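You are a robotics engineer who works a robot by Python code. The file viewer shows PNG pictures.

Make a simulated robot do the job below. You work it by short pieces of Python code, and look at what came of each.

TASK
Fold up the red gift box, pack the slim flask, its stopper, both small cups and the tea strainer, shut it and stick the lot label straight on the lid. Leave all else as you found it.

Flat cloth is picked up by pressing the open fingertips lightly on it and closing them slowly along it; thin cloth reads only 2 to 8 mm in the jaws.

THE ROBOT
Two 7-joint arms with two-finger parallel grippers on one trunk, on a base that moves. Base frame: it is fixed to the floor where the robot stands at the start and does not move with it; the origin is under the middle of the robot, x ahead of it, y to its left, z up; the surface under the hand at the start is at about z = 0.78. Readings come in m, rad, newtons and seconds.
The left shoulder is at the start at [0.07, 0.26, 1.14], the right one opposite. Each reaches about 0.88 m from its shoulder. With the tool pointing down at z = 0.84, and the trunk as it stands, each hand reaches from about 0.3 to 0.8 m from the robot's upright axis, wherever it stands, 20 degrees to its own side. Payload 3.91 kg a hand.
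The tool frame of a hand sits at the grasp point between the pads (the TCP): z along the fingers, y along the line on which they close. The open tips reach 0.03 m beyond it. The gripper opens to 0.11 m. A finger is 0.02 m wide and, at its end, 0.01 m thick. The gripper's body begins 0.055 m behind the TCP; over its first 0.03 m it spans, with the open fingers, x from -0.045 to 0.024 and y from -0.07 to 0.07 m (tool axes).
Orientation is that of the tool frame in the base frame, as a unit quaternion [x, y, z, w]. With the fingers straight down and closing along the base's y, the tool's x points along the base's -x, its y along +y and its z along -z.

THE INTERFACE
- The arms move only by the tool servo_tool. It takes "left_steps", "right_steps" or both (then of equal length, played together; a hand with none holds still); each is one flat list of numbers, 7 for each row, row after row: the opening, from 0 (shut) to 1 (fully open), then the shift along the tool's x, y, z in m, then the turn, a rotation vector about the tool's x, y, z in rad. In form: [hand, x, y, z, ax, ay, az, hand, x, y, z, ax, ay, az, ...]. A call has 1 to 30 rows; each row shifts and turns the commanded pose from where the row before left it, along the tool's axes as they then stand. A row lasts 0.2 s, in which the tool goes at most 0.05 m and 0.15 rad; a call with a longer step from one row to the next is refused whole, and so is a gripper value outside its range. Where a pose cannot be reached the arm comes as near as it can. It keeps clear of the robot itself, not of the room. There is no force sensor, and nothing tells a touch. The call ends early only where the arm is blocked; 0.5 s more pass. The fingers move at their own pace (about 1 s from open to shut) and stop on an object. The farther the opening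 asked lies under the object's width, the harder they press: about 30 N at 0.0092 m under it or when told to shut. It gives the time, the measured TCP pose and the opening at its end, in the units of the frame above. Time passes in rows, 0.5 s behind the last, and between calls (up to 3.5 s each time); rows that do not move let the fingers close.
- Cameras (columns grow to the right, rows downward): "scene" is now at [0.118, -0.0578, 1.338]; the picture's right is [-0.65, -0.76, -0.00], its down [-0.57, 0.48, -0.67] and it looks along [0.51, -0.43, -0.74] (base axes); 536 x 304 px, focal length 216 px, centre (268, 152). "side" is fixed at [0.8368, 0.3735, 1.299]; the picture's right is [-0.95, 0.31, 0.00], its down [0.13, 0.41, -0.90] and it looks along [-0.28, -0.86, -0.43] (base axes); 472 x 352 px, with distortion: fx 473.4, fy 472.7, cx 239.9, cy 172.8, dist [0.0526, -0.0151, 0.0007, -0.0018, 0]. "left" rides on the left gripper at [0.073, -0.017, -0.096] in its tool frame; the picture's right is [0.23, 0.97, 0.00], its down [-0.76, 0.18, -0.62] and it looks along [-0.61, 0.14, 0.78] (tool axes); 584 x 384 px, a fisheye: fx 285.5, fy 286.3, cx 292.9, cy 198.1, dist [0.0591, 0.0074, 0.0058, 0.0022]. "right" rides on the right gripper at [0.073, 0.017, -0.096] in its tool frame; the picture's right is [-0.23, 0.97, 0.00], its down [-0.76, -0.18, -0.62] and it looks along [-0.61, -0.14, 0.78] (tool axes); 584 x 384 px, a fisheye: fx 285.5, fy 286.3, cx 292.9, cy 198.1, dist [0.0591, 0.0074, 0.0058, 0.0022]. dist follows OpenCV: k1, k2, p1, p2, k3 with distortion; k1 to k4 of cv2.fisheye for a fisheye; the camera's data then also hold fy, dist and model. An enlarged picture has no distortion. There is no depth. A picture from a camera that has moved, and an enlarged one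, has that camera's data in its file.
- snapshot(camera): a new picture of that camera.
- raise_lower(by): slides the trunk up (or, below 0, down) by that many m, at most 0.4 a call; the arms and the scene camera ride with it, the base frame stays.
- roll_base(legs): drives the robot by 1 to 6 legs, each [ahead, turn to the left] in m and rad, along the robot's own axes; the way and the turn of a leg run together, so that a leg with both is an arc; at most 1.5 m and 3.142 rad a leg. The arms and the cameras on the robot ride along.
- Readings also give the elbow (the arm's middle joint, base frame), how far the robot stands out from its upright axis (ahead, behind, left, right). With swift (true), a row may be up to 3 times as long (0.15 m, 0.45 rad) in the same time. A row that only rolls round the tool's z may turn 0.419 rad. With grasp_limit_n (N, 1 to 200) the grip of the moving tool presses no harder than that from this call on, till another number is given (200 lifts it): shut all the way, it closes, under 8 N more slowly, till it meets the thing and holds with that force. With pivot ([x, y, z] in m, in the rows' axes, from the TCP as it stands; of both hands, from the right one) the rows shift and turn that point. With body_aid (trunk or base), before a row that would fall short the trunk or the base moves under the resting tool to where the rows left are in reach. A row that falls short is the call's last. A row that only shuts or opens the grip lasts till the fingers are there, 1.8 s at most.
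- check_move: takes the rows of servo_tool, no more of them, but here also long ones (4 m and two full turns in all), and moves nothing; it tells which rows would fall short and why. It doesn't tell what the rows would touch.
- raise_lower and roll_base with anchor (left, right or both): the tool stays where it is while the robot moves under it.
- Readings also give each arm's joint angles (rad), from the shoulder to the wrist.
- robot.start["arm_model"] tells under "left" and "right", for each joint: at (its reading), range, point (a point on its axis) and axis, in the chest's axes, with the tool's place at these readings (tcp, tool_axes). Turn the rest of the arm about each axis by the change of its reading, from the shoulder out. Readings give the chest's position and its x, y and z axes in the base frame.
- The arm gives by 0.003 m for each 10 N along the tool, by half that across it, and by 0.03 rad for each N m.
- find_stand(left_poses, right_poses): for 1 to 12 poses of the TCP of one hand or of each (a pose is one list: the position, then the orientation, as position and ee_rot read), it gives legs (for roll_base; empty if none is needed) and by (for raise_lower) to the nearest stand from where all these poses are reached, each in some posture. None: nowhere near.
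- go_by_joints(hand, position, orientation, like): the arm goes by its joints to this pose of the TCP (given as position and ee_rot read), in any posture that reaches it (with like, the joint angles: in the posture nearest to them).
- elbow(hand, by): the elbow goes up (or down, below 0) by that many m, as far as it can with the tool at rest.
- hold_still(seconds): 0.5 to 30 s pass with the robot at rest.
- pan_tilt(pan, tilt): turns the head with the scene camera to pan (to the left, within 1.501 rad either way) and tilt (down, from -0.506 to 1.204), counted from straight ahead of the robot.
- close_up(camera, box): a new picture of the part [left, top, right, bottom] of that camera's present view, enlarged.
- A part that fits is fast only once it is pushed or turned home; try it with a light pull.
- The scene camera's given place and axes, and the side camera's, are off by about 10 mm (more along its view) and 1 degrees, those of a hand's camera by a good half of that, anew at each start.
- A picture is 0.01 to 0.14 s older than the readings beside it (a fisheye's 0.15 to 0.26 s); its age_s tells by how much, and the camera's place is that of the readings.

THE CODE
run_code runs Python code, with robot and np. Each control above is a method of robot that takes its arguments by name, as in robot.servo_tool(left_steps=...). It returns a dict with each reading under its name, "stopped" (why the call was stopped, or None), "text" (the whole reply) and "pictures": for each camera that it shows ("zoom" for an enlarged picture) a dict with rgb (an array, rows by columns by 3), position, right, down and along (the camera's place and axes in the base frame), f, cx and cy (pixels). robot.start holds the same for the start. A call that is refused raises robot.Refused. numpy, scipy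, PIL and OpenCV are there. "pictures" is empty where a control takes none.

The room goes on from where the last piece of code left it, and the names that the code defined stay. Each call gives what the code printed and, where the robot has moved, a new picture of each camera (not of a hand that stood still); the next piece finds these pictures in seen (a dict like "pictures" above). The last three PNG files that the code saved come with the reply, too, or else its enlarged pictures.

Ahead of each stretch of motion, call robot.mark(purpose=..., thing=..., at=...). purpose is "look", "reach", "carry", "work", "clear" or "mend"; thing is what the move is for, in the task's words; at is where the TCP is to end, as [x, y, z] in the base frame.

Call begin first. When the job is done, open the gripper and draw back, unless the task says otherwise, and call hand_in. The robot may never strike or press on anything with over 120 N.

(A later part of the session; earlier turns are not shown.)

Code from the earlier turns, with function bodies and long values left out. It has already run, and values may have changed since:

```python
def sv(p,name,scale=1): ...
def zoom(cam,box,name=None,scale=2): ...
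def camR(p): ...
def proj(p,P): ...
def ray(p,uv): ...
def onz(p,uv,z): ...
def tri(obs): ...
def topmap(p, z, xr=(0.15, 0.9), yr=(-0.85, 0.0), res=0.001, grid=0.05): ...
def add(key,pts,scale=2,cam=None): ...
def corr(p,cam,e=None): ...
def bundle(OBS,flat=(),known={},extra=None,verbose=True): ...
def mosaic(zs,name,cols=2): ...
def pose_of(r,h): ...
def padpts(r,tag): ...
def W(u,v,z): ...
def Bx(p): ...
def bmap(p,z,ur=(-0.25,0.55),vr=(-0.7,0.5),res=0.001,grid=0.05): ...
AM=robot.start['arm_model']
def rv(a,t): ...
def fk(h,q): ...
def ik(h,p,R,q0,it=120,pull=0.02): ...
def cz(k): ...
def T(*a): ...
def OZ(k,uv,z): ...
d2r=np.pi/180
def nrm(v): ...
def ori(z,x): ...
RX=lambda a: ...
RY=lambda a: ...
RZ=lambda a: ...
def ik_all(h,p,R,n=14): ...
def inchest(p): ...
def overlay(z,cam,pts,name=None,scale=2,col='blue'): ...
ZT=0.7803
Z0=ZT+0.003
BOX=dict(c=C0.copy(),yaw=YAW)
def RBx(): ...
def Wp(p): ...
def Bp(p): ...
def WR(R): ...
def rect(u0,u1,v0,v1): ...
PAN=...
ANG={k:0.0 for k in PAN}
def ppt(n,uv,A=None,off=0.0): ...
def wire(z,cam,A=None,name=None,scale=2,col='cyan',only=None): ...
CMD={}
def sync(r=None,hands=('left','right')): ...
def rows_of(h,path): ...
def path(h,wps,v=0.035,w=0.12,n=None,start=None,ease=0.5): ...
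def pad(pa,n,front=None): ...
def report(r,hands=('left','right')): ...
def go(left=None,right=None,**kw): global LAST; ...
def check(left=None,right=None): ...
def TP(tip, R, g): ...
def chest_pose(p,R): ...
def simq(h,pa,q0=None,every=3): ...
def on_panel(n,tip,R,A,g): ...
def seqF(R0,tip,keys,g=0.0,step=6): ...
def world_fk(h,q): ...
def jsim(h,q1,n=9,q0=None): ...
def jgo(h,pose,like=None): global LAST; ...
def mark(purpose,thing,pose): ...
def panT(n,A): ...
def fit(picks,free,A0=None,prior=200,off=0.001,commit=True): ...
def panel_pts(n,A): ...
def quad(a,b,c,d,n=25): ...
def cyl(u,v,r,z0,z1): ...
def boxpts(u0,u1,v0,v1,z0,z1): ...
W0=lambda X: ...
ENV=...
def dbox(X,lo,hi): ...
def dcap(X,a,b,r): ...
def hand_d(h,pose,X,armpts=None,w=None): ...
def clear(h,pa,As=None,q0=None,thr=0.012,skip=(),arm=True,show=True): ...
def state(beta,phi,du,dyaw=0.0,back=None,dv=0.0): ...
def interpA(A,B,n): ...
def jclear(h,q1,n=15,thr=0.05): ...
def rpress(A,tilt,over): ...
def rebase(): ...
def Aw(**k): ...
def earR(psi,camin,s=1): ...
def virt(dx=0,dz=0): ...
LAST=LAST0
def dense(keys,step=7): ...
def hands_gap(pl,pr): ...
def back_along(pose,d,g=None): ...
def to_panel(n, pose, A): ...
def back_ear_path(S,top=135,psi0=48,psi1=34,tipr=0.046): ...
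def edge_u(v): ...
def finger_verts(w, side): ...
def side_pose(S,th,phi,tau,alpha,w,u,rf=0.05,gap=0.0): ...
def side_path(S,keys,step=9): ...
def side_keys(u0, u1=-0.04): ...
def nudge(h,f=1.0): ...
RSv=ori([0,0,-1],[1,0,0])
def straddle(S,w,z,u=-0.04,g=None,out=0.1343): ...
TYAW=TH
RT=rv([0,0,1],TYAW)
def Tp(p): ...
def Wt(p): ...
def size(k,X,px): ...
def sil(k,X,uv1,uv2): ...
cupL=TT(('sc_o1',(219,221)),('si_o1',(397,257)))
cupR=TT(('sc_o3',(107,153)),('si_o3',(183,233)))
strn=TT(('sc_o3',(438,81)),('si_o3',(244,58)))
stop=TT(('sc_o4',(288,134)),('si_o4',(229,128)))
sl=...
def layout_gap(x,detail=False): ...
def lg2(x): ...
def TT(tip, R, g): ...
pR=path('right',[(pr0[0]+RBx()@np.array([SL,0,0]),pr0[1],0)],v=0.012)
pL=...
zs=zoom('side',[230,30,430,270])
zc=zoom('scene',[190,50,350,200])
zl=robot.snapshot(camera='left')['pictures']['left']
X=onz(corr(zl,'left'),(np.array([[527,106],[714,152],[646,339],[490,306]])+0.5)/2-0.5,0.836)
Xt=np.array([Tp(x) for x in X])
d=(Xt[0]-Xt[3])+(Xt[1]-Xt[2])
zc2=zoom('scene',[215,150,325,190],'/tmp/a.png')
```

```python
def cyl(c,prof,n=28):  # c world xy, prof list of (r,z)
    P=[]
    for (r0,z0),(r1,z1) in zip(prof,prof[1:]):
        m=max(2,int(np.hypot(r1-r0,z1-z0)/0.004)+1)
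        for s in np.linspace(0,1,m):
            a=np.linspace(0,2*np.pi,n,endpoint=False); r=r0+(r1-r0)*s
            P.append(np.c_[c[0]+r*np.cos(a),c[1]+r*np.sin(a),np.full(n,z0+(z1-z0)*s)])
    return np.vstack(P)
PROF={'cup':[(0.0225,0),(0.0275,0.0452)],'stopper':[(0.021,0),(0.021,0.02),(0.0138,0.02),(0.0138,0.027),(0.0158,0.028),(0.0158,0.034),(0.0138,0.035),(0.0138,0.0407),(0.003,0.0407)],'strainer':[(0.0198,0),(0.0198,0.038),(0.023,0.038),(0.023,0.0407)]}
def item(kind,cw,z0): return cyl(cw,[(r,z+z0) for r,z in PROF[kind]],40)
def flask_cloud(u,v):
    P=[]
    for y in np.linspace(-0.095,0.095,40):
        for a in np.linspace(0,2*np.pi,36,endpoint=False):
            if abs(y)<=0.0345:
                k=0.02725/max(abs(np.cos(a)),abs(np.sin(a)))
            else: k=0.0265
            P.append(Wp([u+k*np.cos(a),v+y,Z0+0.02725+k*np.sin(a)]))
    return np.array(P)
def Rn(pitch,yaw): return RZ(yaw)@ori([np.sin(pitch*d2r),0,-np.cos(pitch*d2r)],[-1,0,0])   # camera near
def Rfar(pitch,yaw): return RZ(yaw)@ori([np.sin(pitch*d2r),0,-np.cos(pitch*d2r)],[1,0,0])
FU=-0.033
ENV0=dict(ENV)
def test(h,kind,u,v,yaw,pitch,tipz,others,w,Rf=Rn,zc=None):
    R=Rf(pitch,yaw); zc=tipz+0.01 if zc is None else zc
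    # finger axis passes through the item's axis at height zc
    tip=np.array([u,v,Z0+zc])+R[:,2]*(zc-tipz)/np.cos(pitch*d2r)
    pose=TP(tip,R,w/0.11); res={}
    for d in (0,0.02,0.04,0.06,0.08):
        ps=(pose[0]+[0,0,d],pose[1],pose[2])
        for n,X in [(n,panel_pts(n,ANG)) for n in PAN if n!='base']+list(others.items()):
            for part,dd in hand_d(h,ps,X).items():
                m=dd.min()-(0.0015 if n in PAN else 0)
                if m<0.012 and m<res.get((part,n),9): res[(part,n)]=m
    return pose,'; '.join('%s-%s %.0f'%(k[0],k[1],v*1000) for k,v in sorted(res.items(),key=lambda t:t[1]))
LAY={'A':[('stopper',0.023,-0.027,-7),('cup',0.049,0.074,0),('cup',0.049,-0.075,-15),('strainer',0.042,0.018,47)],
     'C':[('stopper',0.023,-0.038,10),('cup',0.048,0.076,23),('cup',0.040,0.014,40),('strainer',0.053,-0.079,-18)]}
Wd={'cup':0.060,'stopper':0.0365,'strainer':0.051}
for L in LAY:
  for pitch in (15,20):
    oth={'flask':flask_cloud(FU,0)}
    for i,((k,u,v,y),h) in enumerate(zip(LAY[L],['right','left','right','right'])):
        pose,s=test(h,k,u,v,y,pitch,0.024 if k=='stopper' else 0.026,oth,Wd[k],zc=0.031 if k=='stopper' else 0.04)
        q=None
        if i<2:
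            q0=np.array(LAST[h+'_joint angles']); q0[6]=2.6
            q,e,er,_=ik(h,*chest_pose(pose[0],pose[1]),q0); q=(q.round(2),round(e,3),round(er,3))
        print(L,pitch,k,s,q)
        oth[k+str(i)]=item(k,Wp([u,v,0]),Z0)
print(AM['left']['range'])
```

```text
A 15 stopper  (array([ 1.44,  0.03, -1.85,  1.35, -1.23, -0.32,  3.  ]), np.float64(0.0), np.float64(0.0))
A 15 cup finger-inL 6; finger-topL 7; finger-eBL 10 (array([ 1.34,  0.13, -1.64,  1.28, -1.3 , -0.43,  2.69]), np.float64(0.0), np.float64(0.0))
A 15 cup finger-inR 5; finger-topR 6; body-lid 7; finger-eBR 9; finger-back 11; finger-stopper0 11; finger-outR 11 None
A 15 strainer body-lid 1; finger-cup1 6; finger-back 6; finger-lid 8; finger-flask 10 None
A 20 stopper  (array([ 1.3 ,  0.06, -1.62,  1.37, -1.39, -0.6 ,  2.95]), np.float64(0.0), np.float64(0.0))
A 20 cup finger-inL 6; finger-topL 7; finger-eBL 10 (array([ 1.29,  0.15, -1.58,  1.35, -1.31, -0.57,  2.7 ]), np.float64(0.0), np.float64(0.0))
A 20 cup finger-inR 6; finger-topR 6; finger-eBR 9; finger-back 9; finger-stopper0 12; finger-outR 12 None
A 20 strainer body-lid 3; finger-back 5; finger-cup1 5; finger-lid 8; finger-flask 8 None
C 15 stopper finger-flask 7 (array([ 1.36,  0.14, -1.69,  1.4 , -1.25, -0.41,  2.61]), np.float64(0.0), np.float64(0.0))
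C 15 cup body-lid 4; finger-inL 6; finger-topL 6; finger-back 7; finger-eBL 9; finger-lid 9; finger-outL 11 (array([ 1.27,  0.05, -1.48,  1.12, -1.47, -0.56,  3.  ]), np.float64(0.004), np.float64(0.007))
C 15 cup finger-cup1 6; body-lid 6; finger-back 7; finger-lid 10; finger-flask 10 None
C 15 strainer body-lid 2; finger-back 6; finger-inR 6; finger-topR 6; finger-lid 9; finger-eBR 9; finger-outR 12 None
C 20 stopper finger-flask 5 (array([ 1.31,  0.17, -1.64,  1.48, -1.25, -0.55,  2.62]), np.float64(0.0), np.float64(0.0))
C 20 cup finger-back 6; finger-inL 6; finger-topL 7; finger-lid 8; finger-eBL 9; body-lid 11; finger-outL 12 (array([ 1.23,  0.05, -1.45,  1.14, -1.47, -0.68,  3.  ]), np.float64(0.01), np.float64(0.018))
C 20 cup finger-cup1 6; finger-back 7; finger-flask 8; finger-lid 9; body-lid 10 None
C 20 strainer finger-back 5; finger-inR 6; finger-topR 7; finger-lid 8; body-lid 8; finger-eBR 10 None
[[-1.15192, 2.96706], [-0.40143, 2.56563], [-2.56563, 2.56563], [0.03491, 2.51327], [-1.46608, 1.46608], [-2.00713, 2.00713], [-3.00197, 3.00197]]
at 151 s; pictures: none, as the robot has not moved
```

```python
from scipy.spatial import cKDTree
def held_clear(Xw,grasp,pa,thr=0.03,skip=(),As=None):
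    Y=(Xw-grasp[0])@grasp[1]; best={}
    T={n:cKDTree(X) for n,X in [(n,panel_pts(n,ANG)) for n in PAN]+list(ENV.items()) if n not in skip}
    for i,ps in enumerate(pa):
        X=ps[0]+Y@ps[1].T
        for n,t in T.items():
            d=t.query(X,distance_upper_bound=0.1)[0].min()-(0.0015 if n in PAN else 0)
            if d<min(thr,best.get(n,(9,))[0]): best[n]=(d,i)
    print('   held:','; '.join('%s %.0f@%d'%(k,v[0]*1000,v[1]) for k,v in sorted(best.items(),key=lambda t:t[1])))
FLc=np.array([0.077,0.3572]); Rf=RZ(5.5)@RSv
gF=TT([FLc[0],FLc[1],ZT+0.019],Rf,0.66)
pL1=path('left',[gF],v=0.03); pL1+= [(gF[0],gF[1],0.40)]*1
RLb=RZ(90)@RSv
plF=TP([FU,0,Z0+0.0195],RLb,0.40)
pL2=path('left',[TT([FLc[0]-0.005,FLc[1]-0.003,0.85],RZ(10)@RSv,0.4),TP([-0.02,0.27,0.905],RZ(45)@RSv,0.4),TP([FU,0.10,0.915],RZ(82)@RSv,0.4),TP([FU,0.0,0.893],RLb,0.4)],v=0.04,w=0.13,start=(gF[0],gF[1],0.4))
pL3=path('left',[plF],v=0.025,start=pL2[-1])
ENV.pop('flask',None)
q=clear('left',pL1+pL2+pL3,thr=0.02)
Xf=(flask_cloud(0,0)-Wp([0,0,Z0]))@RBx()@RZ(90).T@RZ(5.5).T; Xf=np.array([Wt([FLc[0],FLc[1],ZT])])+Xf@RT.T
held_clear(Xf,gF,pL2+pL3,skip=('table','base'))
# right hand
ST=Tp(np.r_[stop[:2],0])[:2]; print(ST)
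PIT=17
def gpose(c,zc,tipz,R,g,frame=TT):
    return frame(np.array([c[0],c[1],zc])+R[:,2]*(zc-tipz)/(-R[2,2]),R,g)
Rs=Rn(PIT,8); gS=gpose(ST,ZT+0.031,ZT+0.0245,Rs,0.5); preS=back_along(gS,0.075)
pR=path('right',[TP([-0.03,-0.055,0.85],RZ(-3)@RSv,0),TP([-0.04,-0.10,0.90],RZ(-25)@RSv,0.05),TP([-0.04,-0.27,0.915],Rn(8,88),0.3),preS],v=0.04,w=0.14)
print(len(pL1),len(pL2),len(pL3),len(pR))
clear('right',pR+path('right',[gS],start=preS),thr=0.02)
```

```text
left 29 rows; ik err 0.0 finger-front 11@26; finger-table 19@4; finger-base 20@28
   qmin [ 1.52 -0.11 -2.19  1.28 -1.29  0.08 -0.68] qmax [ 1.76  0.66 -1.88  1.77 -1.02  0.19  1.5 ]
   held: inL 20@15; topL 20@15; front 20@20; outL 24@14
[ 0.0802 -0.45  ]
6 17 6 27
right 31 rows; ik err 0.0 finger-stopper 6@29; cam-lid 16@0; finger-base 20@0
   qmin [ 1.41  0.04 -2.13  1.44 -1.19 -0.17 -0.14] qmax [ 1.75  1.11 -1.84  1.84 -0.88  0.13  2.  ]
at 151 s; pictures: none, as the robot has not moved
```

```python
mark('reach','slim flask',gF)
pL1=path('left',[gF],v=0.03); pL1+=[(gF[0],gF[1],0.40)]*5
n1=len(pL1)
r=go(left=pL1,right=pR[:n1])
zl=robot.snapshot(camera='left')['pictures']['left']
zoom('side',[240,230,420,352],'/tmp/a.png')
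```

```text
left tip [0.0253 0.3554 0.7984] err mm [ 2.9  0.4 -0.9] deg [-0.2 -0.2  0.2] w 0.0562 q [ 1.6   0.6  -2.17  1.39 -0.99  0.12 -0.66] elb [-0.15  0.46  1.22]
right tip [-0.0436 -0.1783  0.9104] err mm [ 1.1 -0.2 -0.5] deg [0.1 0.1 0.2] w 0.018 q [ 1.74  0.48 -1.94  1.82 -1.19  0.12  0.73] elb [-0.13 -0.4   1.28]
at 153 s; pictures: scene, right, left, side, a.png
```

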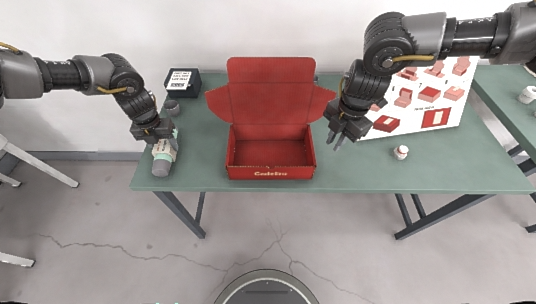

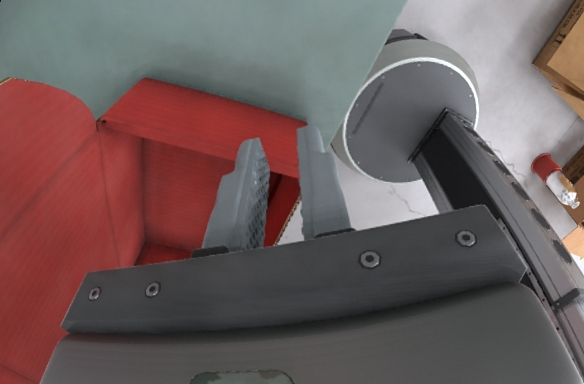

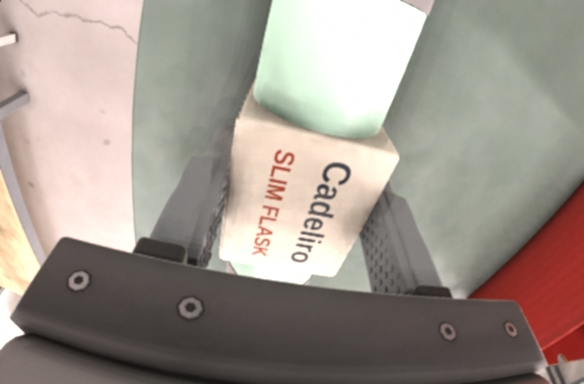

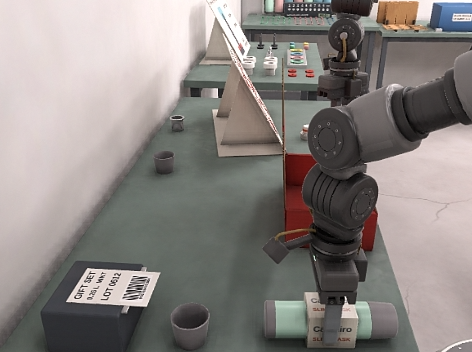

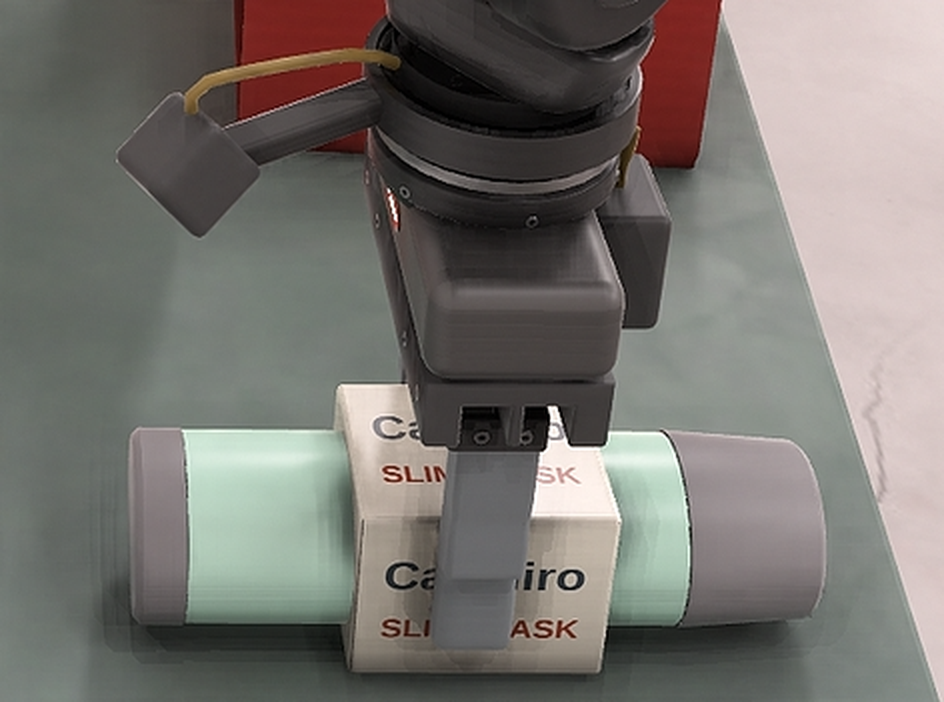

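```python
zcard=zoom('scene',[350,50,490,145],'/tmp/c.png')
mark('carry','slim flask',plF)
pL=path('left',[TT([FLc[0]-0.005,FLc[1]-0.003,0.85],RZ(10)@RSv,0.4),TP([-0.02,0.27,0.905],RZ(45)@RSv,0.4),TP([FU,0.10,0.915],RZ(82)@RSv,0.4),TP([FU,0.0,0.893],RLb,0.4)],v=0.04,w=0.13)
pL+=path('left',[plF],v=0.022,start=pL[-1])
r=go(left=pL,right=pR[n1:])
zc=zoom('scene',[215,110,325,190],'/tmp/a.png')
zr=robot.snapshot(camera='right')['pictures']['right']; sv(zr,'/tmp/b.png',2)
```

```text
left tip [-0.031  -0.0013  0.8037] err mm [ 2.  -1.4  0.9] deg [ 0.2  0.  -0.3] w 0.0562 q [ 1.55 -0.11 -2.04  1.3  -1.11  0.1   1.45] elb [-0.1  0.2  1.2]
right tip [-0.0077 -0.4538  0.8774] err mm [-0.5  0.7  0.9] deg [ 0.2  0.2 -0. ] w 0.055 q [ 1.62  1.11 -1.86  1.72 -1.06 -0.15  2.02] elb [-0.29 -0.58  1.22]
at 159 s; pictures: scene, right, left, side, c.png, a.png, b.png
```

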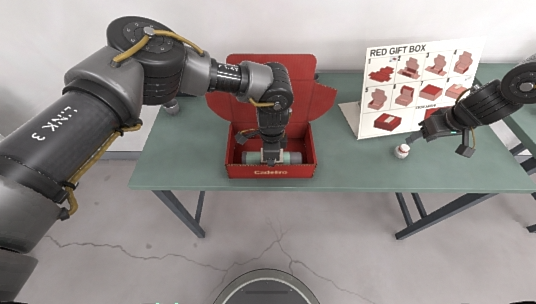

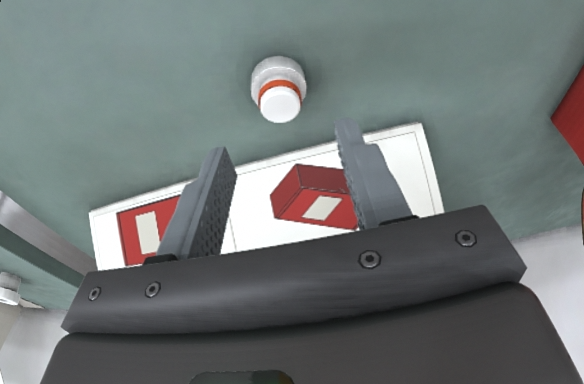

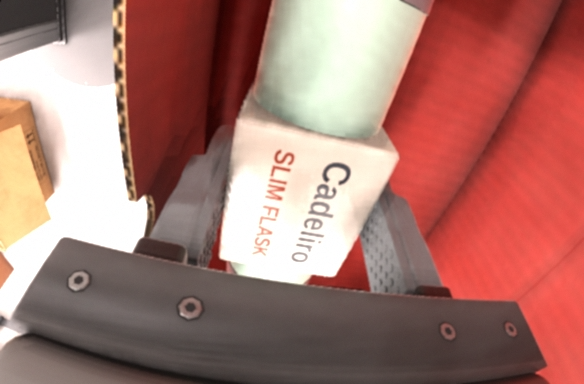

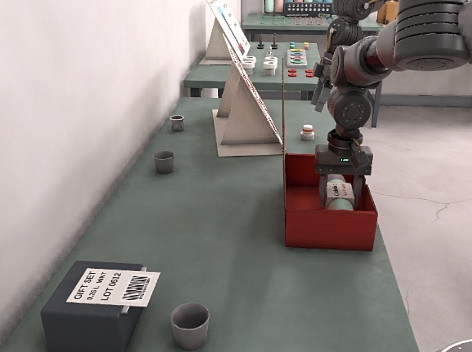

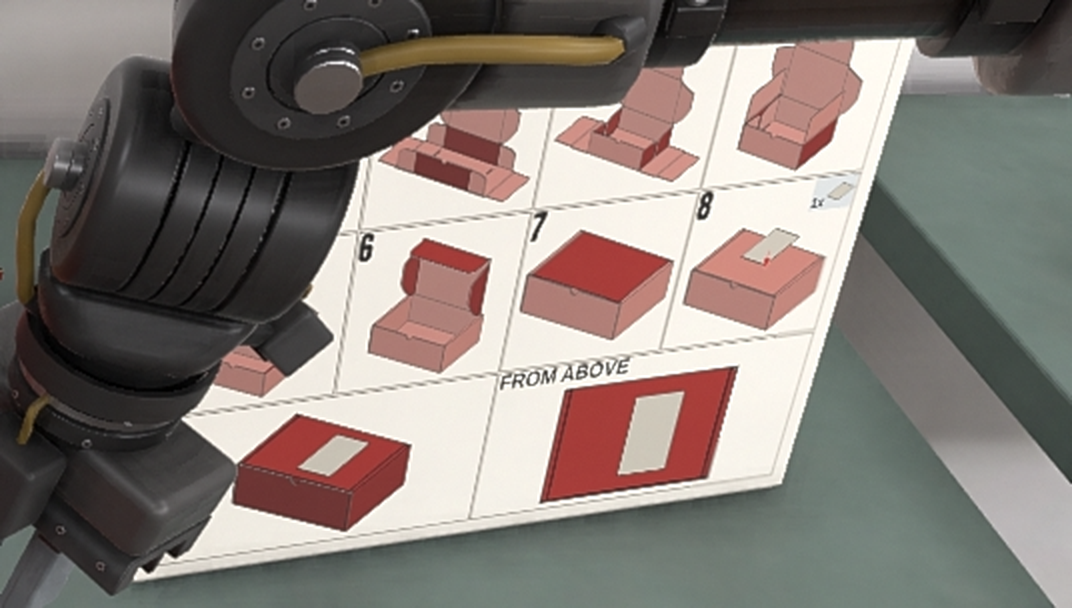

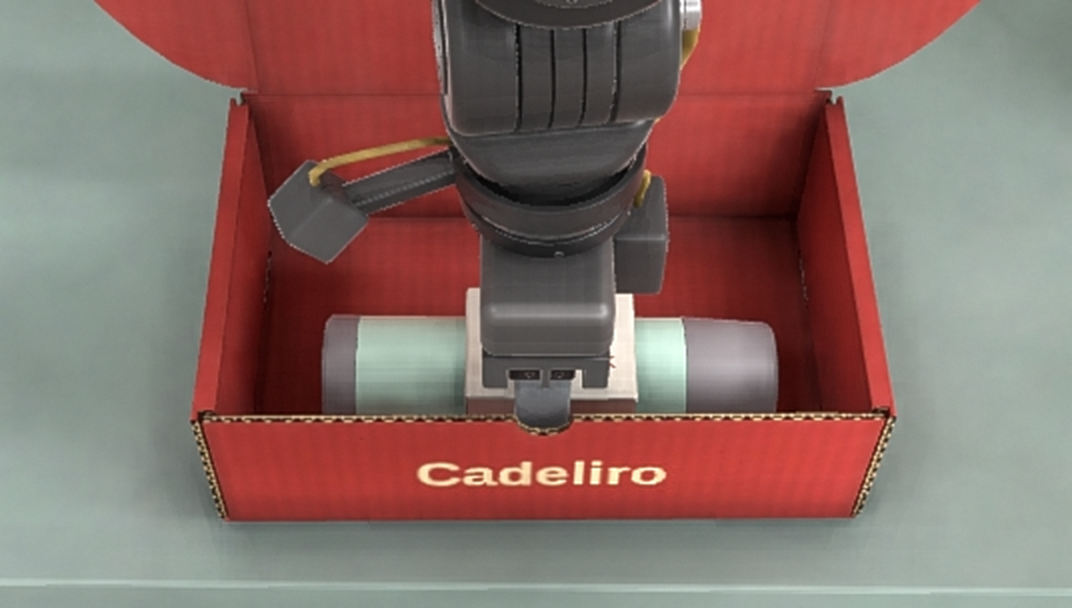

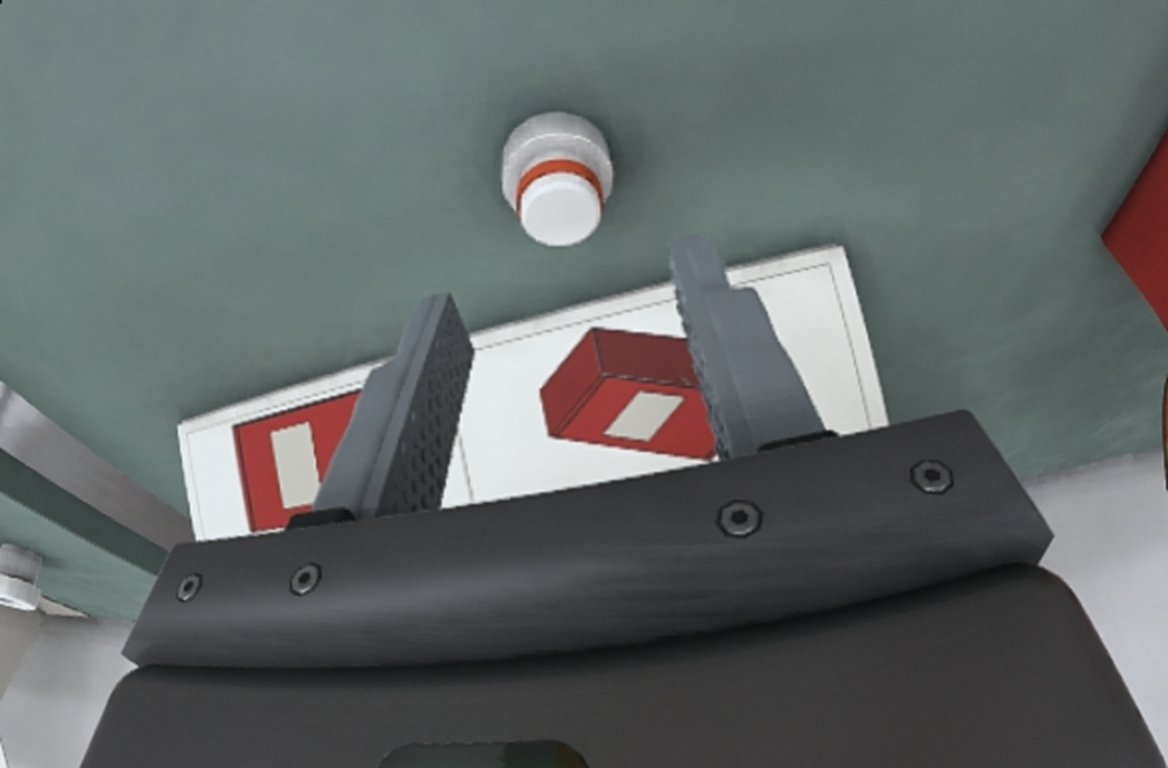

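```python
X=onz(corr(zr,'right'),(np.array([[560,210]])+0.5)/2-0.5,0.821)[0]; print('stopper top',Tp(X))
print('chest',Tp(LAST['chest position']),LAST['robot x, y, heading'],LAST['stands out'])
def virt2(u,v,hd,z):
    L=dict(LAST); Rc=RT@RZ(hd); L['chest axes']=Rc.T.tolist(); L['chest position']=list(Wt([u,v,z])-0.004*Rc[:,0]); return L
REAL=LAST
CR=Tp(np.r_[cupR[:2],0])[:2]; SR=Tp(np.r_[strn[:2],0])[:2]; CL=Tp(np.r_[cupL[:2],0])[:2]; print(CR,SR,CL)
def tryp(h,pose,q0,names=('card','wall','table','disp'),thr=0.03):
    q,e,er,_=ik(h,*chest_pose(pose[0],pose[1]),q0,it=100); ap=world_fk(h,q)[2]; res={}
    for n,X in [(n,ENV[n]) for n in names]+[(n,panel_pts(n,ANG)) for n in ('lid','tuck','wL','wR')]:
        for part,d in hand_d(h,pose,X,ap).items():
            if d.min()<thr and not(part=='finger' and n=='table'): res[(part,n)]=d.min()
    return q,'q %s e %.3f %.3f elb %s '%(q.round(2),e,er,Tp(ap[3]).round(2))+'; '.join('%s-%s %.0f'%(k[0],k[1],v*1000) for k,v in sorted(res.items(),key=lambda t:t[1]))
try:
    LAST=virt2(-0.27,-0.15,40,1.30)
    for nm,c in (('cupR',CR),('strainer',SR)):
        for pitch,yaw in ((17,-45),(17,0),(17,25),(17,45)):
            for q7 in (2.4,-2.4):
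                q0=np.array([1.6,0.4,-1.9,1.3,-1.2,0,q7])
                q,s=tryp('right',gpose(c,ZT+0.038,ZT+0.026,Rn(pitch,yaw),0.62),q0)
                if ' e 0.000' in s: print(nm,pitch,yaw,s)
    for (u,v) in ((0.045,-0.075),(0.042,0.016)):
        for yaw in (-20,0,25,45):
            for q7 in (2.4,-2.4):
                q0=np.array([1.6,0.0,-1.9,2.0,-1.2,0,q7])
                q,s=tryp('right',gpose((u,v),Z0+0.038,Z0+0.026,Rn(17,yaw),0.55,TP),q0,thr=0.012)
                print('box',u,v,yaw,s)
finally: LAST=REAL
```

```text
stopper top [ 0.0764 -0.4523  0.821 ]
chest [-0.4891  0.0064  1.2203] [-0.1064, -0.2066, -0.394] [0.574, 0.284, 0.323, 0.661]
[ 0.4532 -0.1806] [ 0.4858 -0.4842] [0.2754 0.3868]
cupR 17 -45 q [ 1.38  0.72 -2.07  1.25 -1.08 -0.21 -2.64] e 0.000 0.000 elb [ 0.32 -0.29  1.23] 
cupR 17 0 q [ 0.93  0.93 -1.24  1.4  -1.12 -0.58  2.55] e 0.000 0.000 elb [ 0.29 -0.39  1.16] 
cupR 17 25 q [ 1.05  1.01 -1.51  1.45 -0.89 -0.39  2.14] e 0.000 0.000 elb [ 0.29 -0.41  1.19] 
cupR 17 45 q [ 1.09  1.04 -1.59  1.43 -0.8  -0.24  1.77] e 0.000 0.000 elb [ 0.3  -0.42  1.2 ] 
strainer 17 -45 q [ 0.49  1.26 -0.84  1.14 -1.05 -0.39  2.77] e 0.000 0.000 elb [ 0.24 -0.52  1.19] body-wall 6; finger-wall 11
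strainer 17 0 q [ 0.85  1.42 -1.58  1.27 -0.6  -0.07  2.16] e 0.000 0.000 elb [ 0.24 -0.55  1.24] body-wall 27
strainer 17 25 q [ 0.85  1.43 -1.63  1.21 -0.51  0.12  1.72] e 0.000 0.000 elb [ 0.23 -0.55  1.24] body-wall 17; finger-wall 20
strainer 17 45 q [ 0.86  1.41 -1.64  1.11 -0.51  0.3   1.35] e 0.000 0.000 elb [ 0.24 -0.55  1.24] body-wall 10; finger-wall 11
box 0.045 -0.075 -20 q [ 0.07  0.34 -0.79  2.13  0.   -2.01  1.82] e 0.002 0.008 elb [ 0.05 -0.36  0.94] 
box 0.045 -0.075 -20 q [ 1.4   0.05 -2.31  2.1  -1.31 -0.53 -1.56] e 0.000 0.000 elb [ 0.23 -0.07  1.21] fore-tuck 11
box 0.045 -0.075 0 q [-0.13  0.1  -0.34  2.18 -0.62 -1.93  1.61] e 0.000 0.000 elb [-0.05 -0.34  0.92] 
box 0.045 -0.075 0 q [ 1.38  0.07 -2.34  2.15 -1.32 -0.68 -1.84] e 0.000 0.000 elb [ 0.23 -0.07  1.21] fore-tuck 8
box 0.045 -0.075 25 q [ 0.62  0.62 -1.28  2.11 -1.47 -1.1   3.  ] e 0.039 0.135 elb [ 0.22 -0.33  1.04] fore-tuck -29; fore-lid -24; fore-wR -20; upper-card -6; fore-card 4; body-lid 11
box 0.045 -0.075 25 q [ 1.34  0.17 -2.31  2.21 -1.3  -0.85 -2.33] e 0.000 0.000 elb [ 0.25 -0.11  1.19] fore-tuck -6; body-lid 11
box 0.045 -0.075 45 q [ 0.9   0.58 -1.62  2.19 -1.47 -0.99  3.  ] e 0.012 0.044 elb [ 0.26 -0.28  1.09] fore-tuck -27; upper-card -14; fore-card -4; body-wR 3; body-lid 3; fore-lid 5; finger-lid 11; fore-wR 11
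box 0.045 -0.075 45 q [ 1.28  0.35 -2.2   2.24 -1.21 -0.95 -2.93] e 0.000 0.000 elb [ 0.28 -0.17  1.18] fore-tuck -25; body-wR 3; body-lid 3; finger-lid 11
box 0.042 0.016 -20 q [ 0.24  0.16 -0.86  1.89  0.   -2.01  1.85] e 0.004 0.011 elb [ 0.06 -0.26  0.94] 
box 0.042 0.016 -20 q [ 1.41 -0.06 -2.22  1.82 -1.28 -0.36 -1.75] e 0.000 0.000 elb [ 0.2  -0.03  1.22] 
box 0.042 0.016 0 q [ 0.11  0.08 -0.61  1.95 -0.43 -1.95  1.69] e 0.000 0.000 elb [ 0.01 -0.27  0.93] 
box 0.042 0.016 0 q [ 1.4  -0.02 -2.22  1.89 -1.28 -0.5  -2.05] e 0.000 0.000 elb [ 0.21 -0.04  1.22] 
box 0.042 0.016 25 q [ 0.77  0.39 -1.34  1.84 -1.47 -1.02  3.  ] e 0.042 0.132 elb [ 0.22 -0.23  1.04] fore-tuck -50; fore-lid -30; fore-wR -21
box 0.042 0.016 25 q [ 1.38  0.06 -2.2   1.97 -1.23 -0.67 -2.51] e 0.000 0.000 elb [ 0.23 -0.07  1.21] fore-tuck 9
box 0.042 0.016 45 q [ 0.99  0.36 -1.62  1.96 -1.47 -0.89  3.  ] e 0.010 0.035 elb [ 0.25 -0.19  1.1 ] fore-tuck -49; body-lid 4
box 0.042 0.016 45 q [ 1.39  0.14 -2.23  2.02 -1.06 -0.73 -2.98] e 0.000 0.000 elb [ 0.25 -0.09  1.21] fore-tuck -1; body-lid 4
at 159 s; pictures: none, as the robot has not moved
```

```python
zs=zoom('side',[287,117,327,147],'/tmp/a.png',1)
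zsc=zoom('scene',[381,138,423,166],'/tmp/b.png',1)
zl=zoom('scene',[130,170,536,304],'/tmp/c.png',2)
sc=seen['scene']
print([Tp(x).round(3) for x in onz(corr(sc,'scene'),[[397,238],[203,237]],0)])
```

```text
[array([-0.013, -0.801,  0.   ]), array([-0.018,  0.403,  0.   ])]
at 159 s; pictures: a.png, b.png, c.png
```

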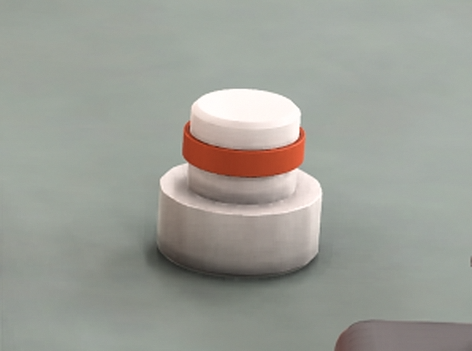

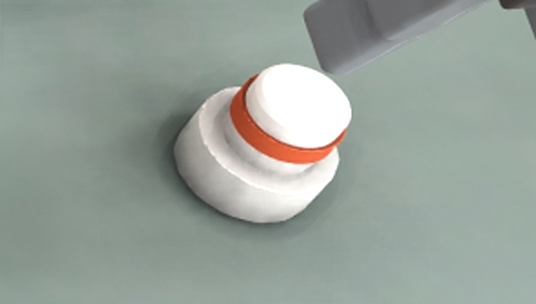

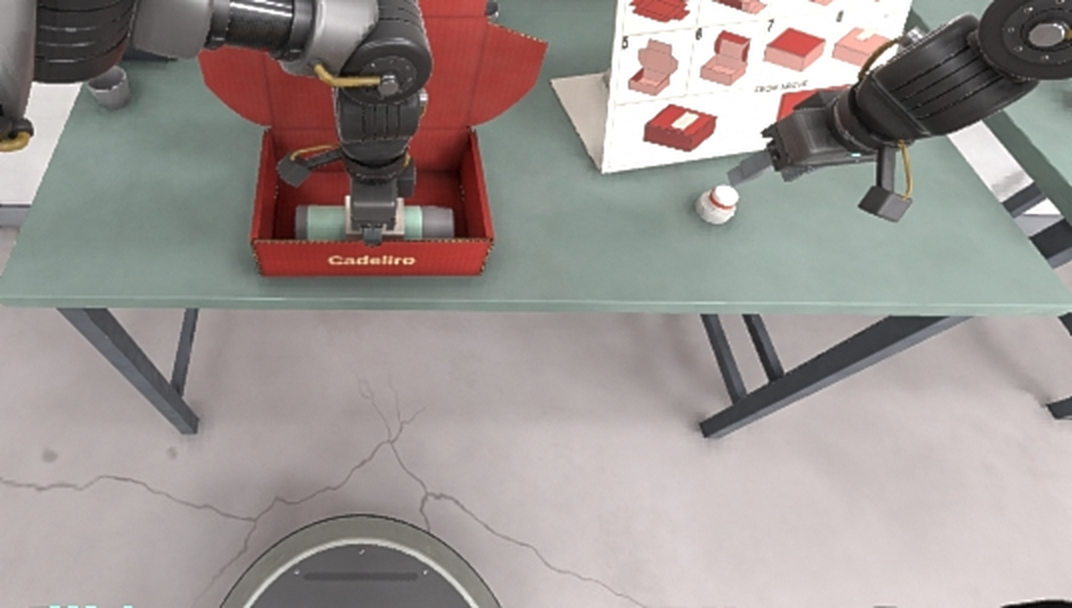

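```python
X,res=tri([(corr(zs,'side'),[[245,105]]),(corr(zsc,'scene'),[[303,103]]),(corr(zr,'right'),[[(560.5)/2-0.5,(210.5)/2-0.5]])]); print(Tp(X),res)
REAL=LAST
try:
  for (u,v,hd,z) in [(-0.20,-0.30,0,1.25),(-0.20,-0.30,10,1.25),(-0.20,-0.35,5,1.25),(-0.15,-0.30,0,1.28),(-0.15,-0.30,0,1.33),(-0.12,-0.30,0,1.33),(-0.12,-0.25,0,1.33),(-0.10,-0.25,-10,1.33)]:
    LAST=virt2(u,v,hd,z); print('--',u,v,hd,z)
    q,s=tryp('left',gpose(CR,ZT+0.038,ZT+0.026,Rn(17,-25),0.62),np.array([1.6,0.2,-1.9,1.0,-1.2,0,2.4]),thr=0.05); print('  L',s)
    q,s=tryp('right',gpose(SR,ZT+0.034,ZT+0.024,Rn(17,10),0.6),np.array([1.6,0.4,-1.9,1.0,-1.2,0,2.4]),thr=0.05); print('  R',s)
finally: LAST=REAL
```

```text
[ 0.0791 -0.4521  0.8189] [0.0013 0.0009 0.0009]
-- -0.2 -0.3 0 1.25
  L q [ 1.31  0.25 -1.65  1.1  -1.04 -0.27  1.92] e 0.000 0.000 elb [0.23 0.02 1.15] upper-tuck 7; fore-tuck 28; body-wall 47
  R q [ 1.3   0.28 -1.6   0.95 -1.05 -0.28  1.99] e 0.000 0.000 elb [ 0.22 -0.64  1.15] fore-card 11; body-wall 22; finger-wall 30; wrist-card 47; wrist-wall 49
-- -0.2 -0.3 10 1.25
  L q [ 1.31 -0.07 -1.67  0.71 -1.03 -0.15  1.71] e 0.000 0.000 elb [ 0.19 -0.03  1.15] upper-tuck -4; fore-tuck 6; body-wall 47
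  R q [ 1.27  0.58 -1.58  1.25 -1.07 -0.36  2.15] e 0.000 0.000 elb [ 0.25 -0.67  1.15] fore-card 15; body-wall 22; finger-wall 30; wrist-card 47; wrist-wall 49
-- -0.2 -0.35 5 1.25
  L q [ 1.32  0.21 -1.67  1.   -1.02 -0.2   1.79] e 0.000 0.000 elb [ 0.2  -0.01  1.15] upper-tuck 2; fore-tuck 14; body-wall 47
  R q [ 1.28  0.33 -1.57  1.05 -1.09 -0.35  2.12] e 0.000 0.000 elb [ 0.25 -0.66  1.14] fore-card 13; body-wall 22; finger-wall 30; wrist-card 47; wrist-wall 49
-- -0.15 -0.3 0 1.28
  L q [ 1.22  0.32 -1.63  1.31 -1.04 -0.41  2.  ] e 0.000 0.000 elb [0.26 0.05 1.15] upper-tuck 24; body-wall 47
  R q [ 1.21  0.38 -1.57  1.2  -1.05 -0.42  2.09] e 0.000 0.000 elb [ 0.26 -0.67  1.15] fore-card 15; body-wall 22; finger-wall 30; wrist-card 47; wrist-wall 49
-- -0.15 -0.3 0 1.33
  L q [ 1.12  0.29 -1.61  1.17 -0.94 -0.43  1.86] e 0.000 0.000 elb [0.25 0.04 1.17] upper-tuck 38; body-wall 47
  R q [ 1.11  0.34 -1.55  1.06 -0.95 -0.43  1.95] e 0.000 0.000 elb [ 0.25 -0.66  1.17] fore-card 18; body-wall 22; finger-wall 30; wrist-card 47; wrist-wall 49
-- -0.12 -0.3 0 1.33
  L q [ 1.1   0.34 -1.6   1.32 -0.97 -0.51  1.94] e 0.000 0.000 elb [0.27 0.06 1.16] upper-tuck 44; body-wall 47
  R q [ 1.08  0.4  -1.53  1.22 -0.97 -0.51  2.03] e 0.000 0.000 elb [ 0.27 -0.68  1.16] fore-card 19; body-wall 22; finger-wall 30; wrist-card 47; wrist-wall 49
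-- -0.12 -0.25 0 1.33
  L q [ 1.09  0.22 -1.59  1.24 -0.99 -0.53  1.97] e 0.000 0.000 elb [0.28 0.06 1.16] upper-tuck 43; body-wall 47
  R q [ 1.09  0.5  -1.55  1.25 -0.94 -0.46  1.98] e 0.000 0.000 elb [ 0.25 -0.66  1.17] fore-card 20; body-wall 22; finger-wall 30; wrist-card 47; wrist-wall 49
-- -0.1 -0.25 -10 1.33
  L q [ 1.04  0.47 -1.55  1.53 -1.03 -0.65  2.16] e 0.000 0.000 elb [0.33 0.08 1.15] body-wall 47
  R q [ 1.12  0.28 -1.58  1.11 -0.94 -0.43  1.89] e 0.000 0.000 elb [ 0.24 -0.65  1.17] fore-card 16; body-wall 22; finger-wall 30; wrist-card 47; wrist-wall 49
at 159 s; pictures: none, as the robot has not moved
```

```python
from scipy.optimize import differential_evolution
FUr=-0.033
def hand_pts(w):
    P=[[x,s*(w/2+y),z] for s in (-1,1) for x in (-0.0105,0,0.0105) for y in (0,0.010) for z in (0.03,0.017,0.004)]
    P+=[[x,s*(w/2+y),z] for s in (-1,1) for x in (-0.0105,0,0.0105) for y in (0,0.0145) for z in (0.003,-0.012,-0.027)]
    B=[[x,y,-0.055] for x in (-0.024,0.024) for y in (-0.064,0.064)]+[[-0.045,y,-0.062] for y in (-0.03,0.03)]
    return np.array(P),np.array(B)
KIND=['stopper','cup','cup','strainer']; RAD=[0.021,0.0275,0.0275,0.023]; HT=[0.039,0.0452,0.0452,0.041]; TZ=[0.021,0.026,0.026,0.025]; ZC=[0.028,0.038,0.038,0.035]; WO=[0.037,0.060,0.060,0.051]
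HP=[hand_pts(w) for w in WO]
def score(x,pitch=17,show=False):
    x=np.reshape(x,(4,3)); out=[]
    for i in range(4):
        u,v,yaw=x[i]; R=Rn(pitch,yaw); tip=np.array([u,v,ZC[i]])+R[:,2]*(ZC[i]-TZ[i])/(-R[2,2]); p=tip-0.03*R[:,2]
        F=p+HP[i][0]@R.T; B=p+HP[i][1]@R.T
        out+=[('f-side',i,0.125-np.abs(F[:,1]).max()),('f-back',i,0.082-F[:,0].max()),('b-lid',i,0.085-B[:,0].max()),('side',i,0.125-0.010-abs(v)-RAD[i]),('back',i,0.084-u-RAD[i]),('flask',i,u-RAD[i]-(FUr+0.028)+0.001)]
        out.append(('f-flask',i,np.hypot(np.maximum(F[:,0]-(FUr+0.028),-0.01),np.maximum(F[:,2]-0.056,0)).min() if (F[:,0]>FUr+0.028).all() else np.maximum(F[:,0]-(FUr+0.028),F[:,2]-0.056).min()))
        for j in range(i):
            out.append(('item%d'%j,i,np.hypot(u-x[j,0],v-x[j,1])-RAD[i]-RAD[j]+0.001))
            rj=np.where(F[:,2]>0.024,0.0158,0.021) if j==0 else RAD[j]
            out.append(('f-item%d'%j,i,np.maximum(np.hypot(F[:,0]-x[j,0],F[:,1]-x[j,1])-rj,F[:,2]-HT[j]).min()))
        lim=(-2+v*130) if i in (0,3) else (2+v*130)
        out.append(('q7',i,0.01+((yaw-lim) if i in (0,3) else (lim-yaw))*0.001))
    d=np.array([o[2] for o in out])
    if show: print([(a,i,round(b*1000,1)) for a,i,b in sorted(out,key=lambda t:t[2])[:10]])
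    return np.log(np.exp(-d*1500).sum())/1500
import time; from scipy.optimize import minimize
t=time.time(); sols=[]
import itertools
for perm in itertools.permutations(range(4)):
    best=None
    for k in range(2):
        x0=np.zeros((4,3)); 
        for slot,i in enumerate(perm): x0[i]=[0.03 if (slot+k)%2 else 0.05,[0.08,0.027,-0.027,-0.08][slot],10 if i in (0,3) else -10]
        sc_=np.tile([0.01,0.01,20],4)
        s=minimize(lambda y:score(y*sc_)*1000,x0.ravel()/sc_,method='BFGS',options=dict(maxiter=40))
        if best is None or s.fun<best[0]: best=(s.fun,(s.x*sc_).reshape(4,3),perm)
    sols.append(best)
    if time.time()-t>100: break
for s in sorted(sols,key=lambda s:s[0])[:6]:
    print(round(-s[0],1),s[2],s[1].round(3).tolist()); score(s[1],show=True)
print(len(sols),time.time()-t)
```

```text
4.5 (1, 3, 0, 2) [[0.021, -0.029, -0.008], [0.031, 0.075, -0.013], [0.05, -0.074, -14.687], [0.051, 0.009, 18.595]]
[('f-item1', 3, np.float64(5.6)), ('f-side', 1, np.float64(5.6)), ('item0', 2, np.float64(5.9)), ('item0', 3, np.float64(5.9)), ('f-side', 2, np.float64(6.1)), ('flask', 0, np.float64(6.2)), ('b-lid', 3, np.float64(6.3)), ('f-flask', 0, np.float64(6.4)), ('back', 2, np.float64(6.4)), ('f-back', 3, np.float64(7.3))]
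4.4 (2, 3, 0, 1) [[0.021, -0.03, -0.033], [0.05, -0.074, -7.495], [0.029, 0.074, 3.398], [0.051, 0.009, 19.515]]
[('f-item2', 3, np.float64(5.6)), ('item0', 3, np.float64(5.8)), ('item0', 1, np.float64(5.8)), ('f-side', 1, np.float64(5.9)), ('f-side', 2, np.float64(6.0)), ('flask', 0, np.float64(6.0)), ('back', 1, np.float64(6.1)), ('f-flask', 0, np.float64(6.2)), ('b-lid', 3, np.float64(6.2)), ('f-back', 3, np.float64(7.1))]
4.2 (2, 1, 0, 3) [[0.058, -0.046, 0.052], [0.027, -0.002, -11.636], [0.05, 0.075, 0.0], [0.023, -0.079, -0.001]]
[('back', 0, np.float64(5.3)), ('flask', 3, np.float64(5.5)), ('item0', 3, np.float64(5.5)), ('item0', 1, np.float64(5.7)), ('f-item1', 2, np.float64(5.8)), ('f-side', 2, np.float64(5.8)), ('f-side', 3, np.float64(5.8)), ('flask', 1, np.float64(5.8)), ('f-item0', 3, np.float64(6.4)), ('back', 2, np.float64(6.7))]
3.9 (3, 1, 0, 2) [[0.058, -0.02, 2.291], [0.026, 0.022, -9.987], [0.029, -0.075, -18.675], [0.046, 0.082, 30.718]]
[('flask', 1, np.float64(4.9)), ('f-item1', 3, np.float64(5.1)), ('b-lid', 3, np.float64(5.3)), ('item0', 1, np.float64(5.4)), ('back', 0, np.float64(5.4)), ('f-side', 3, np.float64(5.4)), ('f-item0', 2, np.float64(5.6)), ('f-side', 2, np.float64(5.6)), ('f-flask', 2, np.float64(6.3)), ('f-back', 3, np.float64(6.6))]
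3.4 (3, 0, 1, 2) [[0.058, 0.032, 0.871], [0.026, -0.022, -14.966], [0.04, -0.08, -37.631], [0.029, 0.081, 21.914]]
[('flask', 1, np.float64(4.7)), ('f-item1', 2, np.float64(4.8)), ('b-lid', 2, np.float64(4.8)), ('f-item0', 3, np.float64(4.8)), ('f-item0', 1, np.float64(4.9)), ('f-side', 3, np.float64(4.9)), ('f-side', 2, np.float64(4.9)), ('back', 0, np.float64(5.0)), ('f-flask', 3, np.float64(5.4)), ('item1', 2, np.float64(5.7))]
3.3 (1, 3, 2, 0) [[0.058, -0.087, -0.002], [0.027, 0.076, 0.0], [0.026, -0.046, -11.557], [0.049, 0.01, 27.946]]
[('flask', 2, np.float64(4.3)), ('f-item2', 3, np.float64(4.4)), ('f-back', 3, np.float64(4.7)), ('item0', 2, np.float64(4.8)), ('f-item1', 3, np.float64(4.9)), ('b-lid', 3, np.float64(4.9)), ('f-side', 1, np.float64(5.0)), ('f-side', 0, np.float64(5.0)), ('back', 0, np.float64(5.2)), ('flask', 1, np.float64(5.5))]
21 100.80113768577576
at 159 s; pictures: none, as the robot has not moved
```

```python
LAYOUT={'stopper':(0.0215,-0.029,7),'cupL':(0.032,0.075,0),'cupR':(0.050,-0.074,-15),'strainer':(0.051,0.009,19)}
ST=np.array([0.0785,-0.4522])
ENV['stopper']=item('stopper',Wt([ST[0],ST[1],0]),ZT)
Rs=Rn(6,8); gS=gpose(ST,ZT+0.012,ZT+0.008,Rs,0.52)
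pR1=path('right',[back_along(gS,0.04),gS],v=0.025); pR1+=[(gS[0],gS[1],0.31)]*4
c=CMD['left']; lo=(c[0]+RBx()@np.array([-0.001,0,-0.002]),c[1],0.4)
pL1=[lo,(lo[0],lo[1],0.56),(lo[0],lo[1],0.56),(lo[0],lo[1],0.56)]
up=(lo[0]+[0,0,0.045],lo[1],0.56)
gC=gpose(CL,ZT+0.038,ZT+0.026,Rn(18,4),0.66); preC=back_along(gC,0.07)
pLa=path('left',[up,TP([-0.033,0.02,0.895],RZ(94)@RSv,0.56),TP([-0.03,0.20,0.915],Rn(8,-55),0.6),TT([0.12,0.35,0.895],Rn(15,-15),0.66),preC],v=0.042,w=0.13,start=pL1[-1])
pL1+=pLa
ENV['flask']=flask_cloud(-0.032,-0.001)
clear('left',pL1+path('left',[gC],start=preC),thr=0.02)
u,v,yaw=LAYOUT['stopper']; plS=gpose((u,v),Z0+0.012,Z0+0.008,Rn(6,yaw),0.31,TP)
hi=(plS[0]+[0,0,0.105],plS[1],0.31)
pR2=path('right',[(gS[0]+[0,0,0.05],gS[1],0.31),TP([0.0,-0.30,0.895],Rn(6,8),0.31),TP([0.012,-0.11,0.905],Rn(6,8),0.31),hi],v=0.042,start=pR1[-1])
pR3=path('right',[plS],v=0.022,start=hi)
clear('right',pR1,thr=0.02); q=clear('right',[(a,b,0.43) for a,b,c in pR2+pR3],thr=0.02,skip=[('finger','stopper')])
held_clear(ENV['stopper'],gS,pR2+pR3,skip=('table','base','stopper'))
print(len(pL1),len(pR1),len(pR2),len(pR3))
hands_gap(pL1,pR1+pR2+pR3)
check(left=pL1+path('left',[gC],start=preC)); check(right=pR1+pR2+pR3);
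```

```text
left 27 rows; ik err 0.0 finger-flask -6@0; finger-front 1@1; finger-cupL 9@25; finger-base 18@0
   qmin [ 1.39 -0.11 -2.43  0.26 -1.24 -0.07  1.44] qmax [ 1.74  0.78 -1.88  1.89 -0.69  0.6   2.23]
right 10 rows; ik err 0.0 finger-stopper -4@6; finger-table 7@6
   qmin [ 1.43  0.88 -1.9   1.32 -1.12 -0.12  1.89] qmax [ 1.6   1.07 -1.86  1.65 -1.05 -0.01  2.  ]
right 21 rows; ik err 0.0 finger-flask 7@20; finger-base 7@20; finger-table 10@20
   qmin [ 1.45  0.02 -1.92  1.23 -1.3  -0.1   1.93] qmax [ 1.68  0.91 -1.83  1.74 -1.09  0.03  2.78]
   held: flask 5@17
23 10 14 7
gap between hands 301 mm
every row is in reach
right hand would fall short: row 21, 22, 23, 24, 25, 26, 27, 28, 29, 30 (row 21: the arm would meet the other arm; short by 0.012 m and 0.0 rad; the last pose is in reach with the trunk moved by -0.35 m; with body_aid the robot looks for a place from which the rows are in reach)
at 159 s; pictures: scene, side
```

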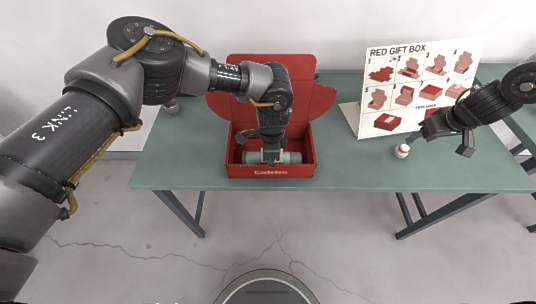

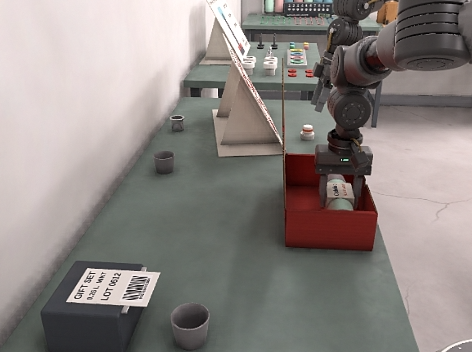

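```python
c=CMD['left']; lo=(c[0]+np.array([0,0,-0.002]),c[1],0.4)
pL1=[lo,(lo[0],lo[1],0.555),(lo[0],lo[1],0.555),(lo[0],lo[1],0.555)]
up=(lo[0]+[0,0,0.045],lo[1],0.555)
gC=gpose(CL,ZT+0.038,ZT+0.026,Rn(22,4),0.66); preC=back_along(gC,0.07)
pL1+=path('left',[up,TP([-0.033,0.02,0.895],RZ(94)@RSv,0.56),TP([-0.03,0.20,0.915],Rn(8,-55),0.6),TT([0.12,0.35,0.895],Rn(17,-15),0.66),preC],v=0.042,w=0.13,start=pL1[-1])
n1=len(pR1)+1
mark('clear','slim flask',pL1[n1-1])
r=go(left=pL1[:n1],right=pR1)
zoom('scene',[215,110,325,190],'/tmp/a.png'); zoom('side',[277,97,337,147],'/tmp/b.png',1);
```

```text
left tip [-0.0349  0.1547  0.9121] err mm [ 1.2 -1.5 -1.6] deg [-0.   0.1 -0.1] w 0.0649 q [ 1.74  0.42 -1.89  1.85 -1.19  0.04  1.9 ] elb [-0.12  0.4   1.27]
right tip [ 0.0129 -0.4538  0.7897] err mm [1.3 0.5 1.4] deg [-0.2 -0.1 -0. ] w 0.0404 q [ 1.47  0.88 -1.93  1.34 -1.03 -0.    1.92] elb [-0.22 -0.52  1.18]
at 162 s; pictures: scene, right, left, side, a.png, b.png
```

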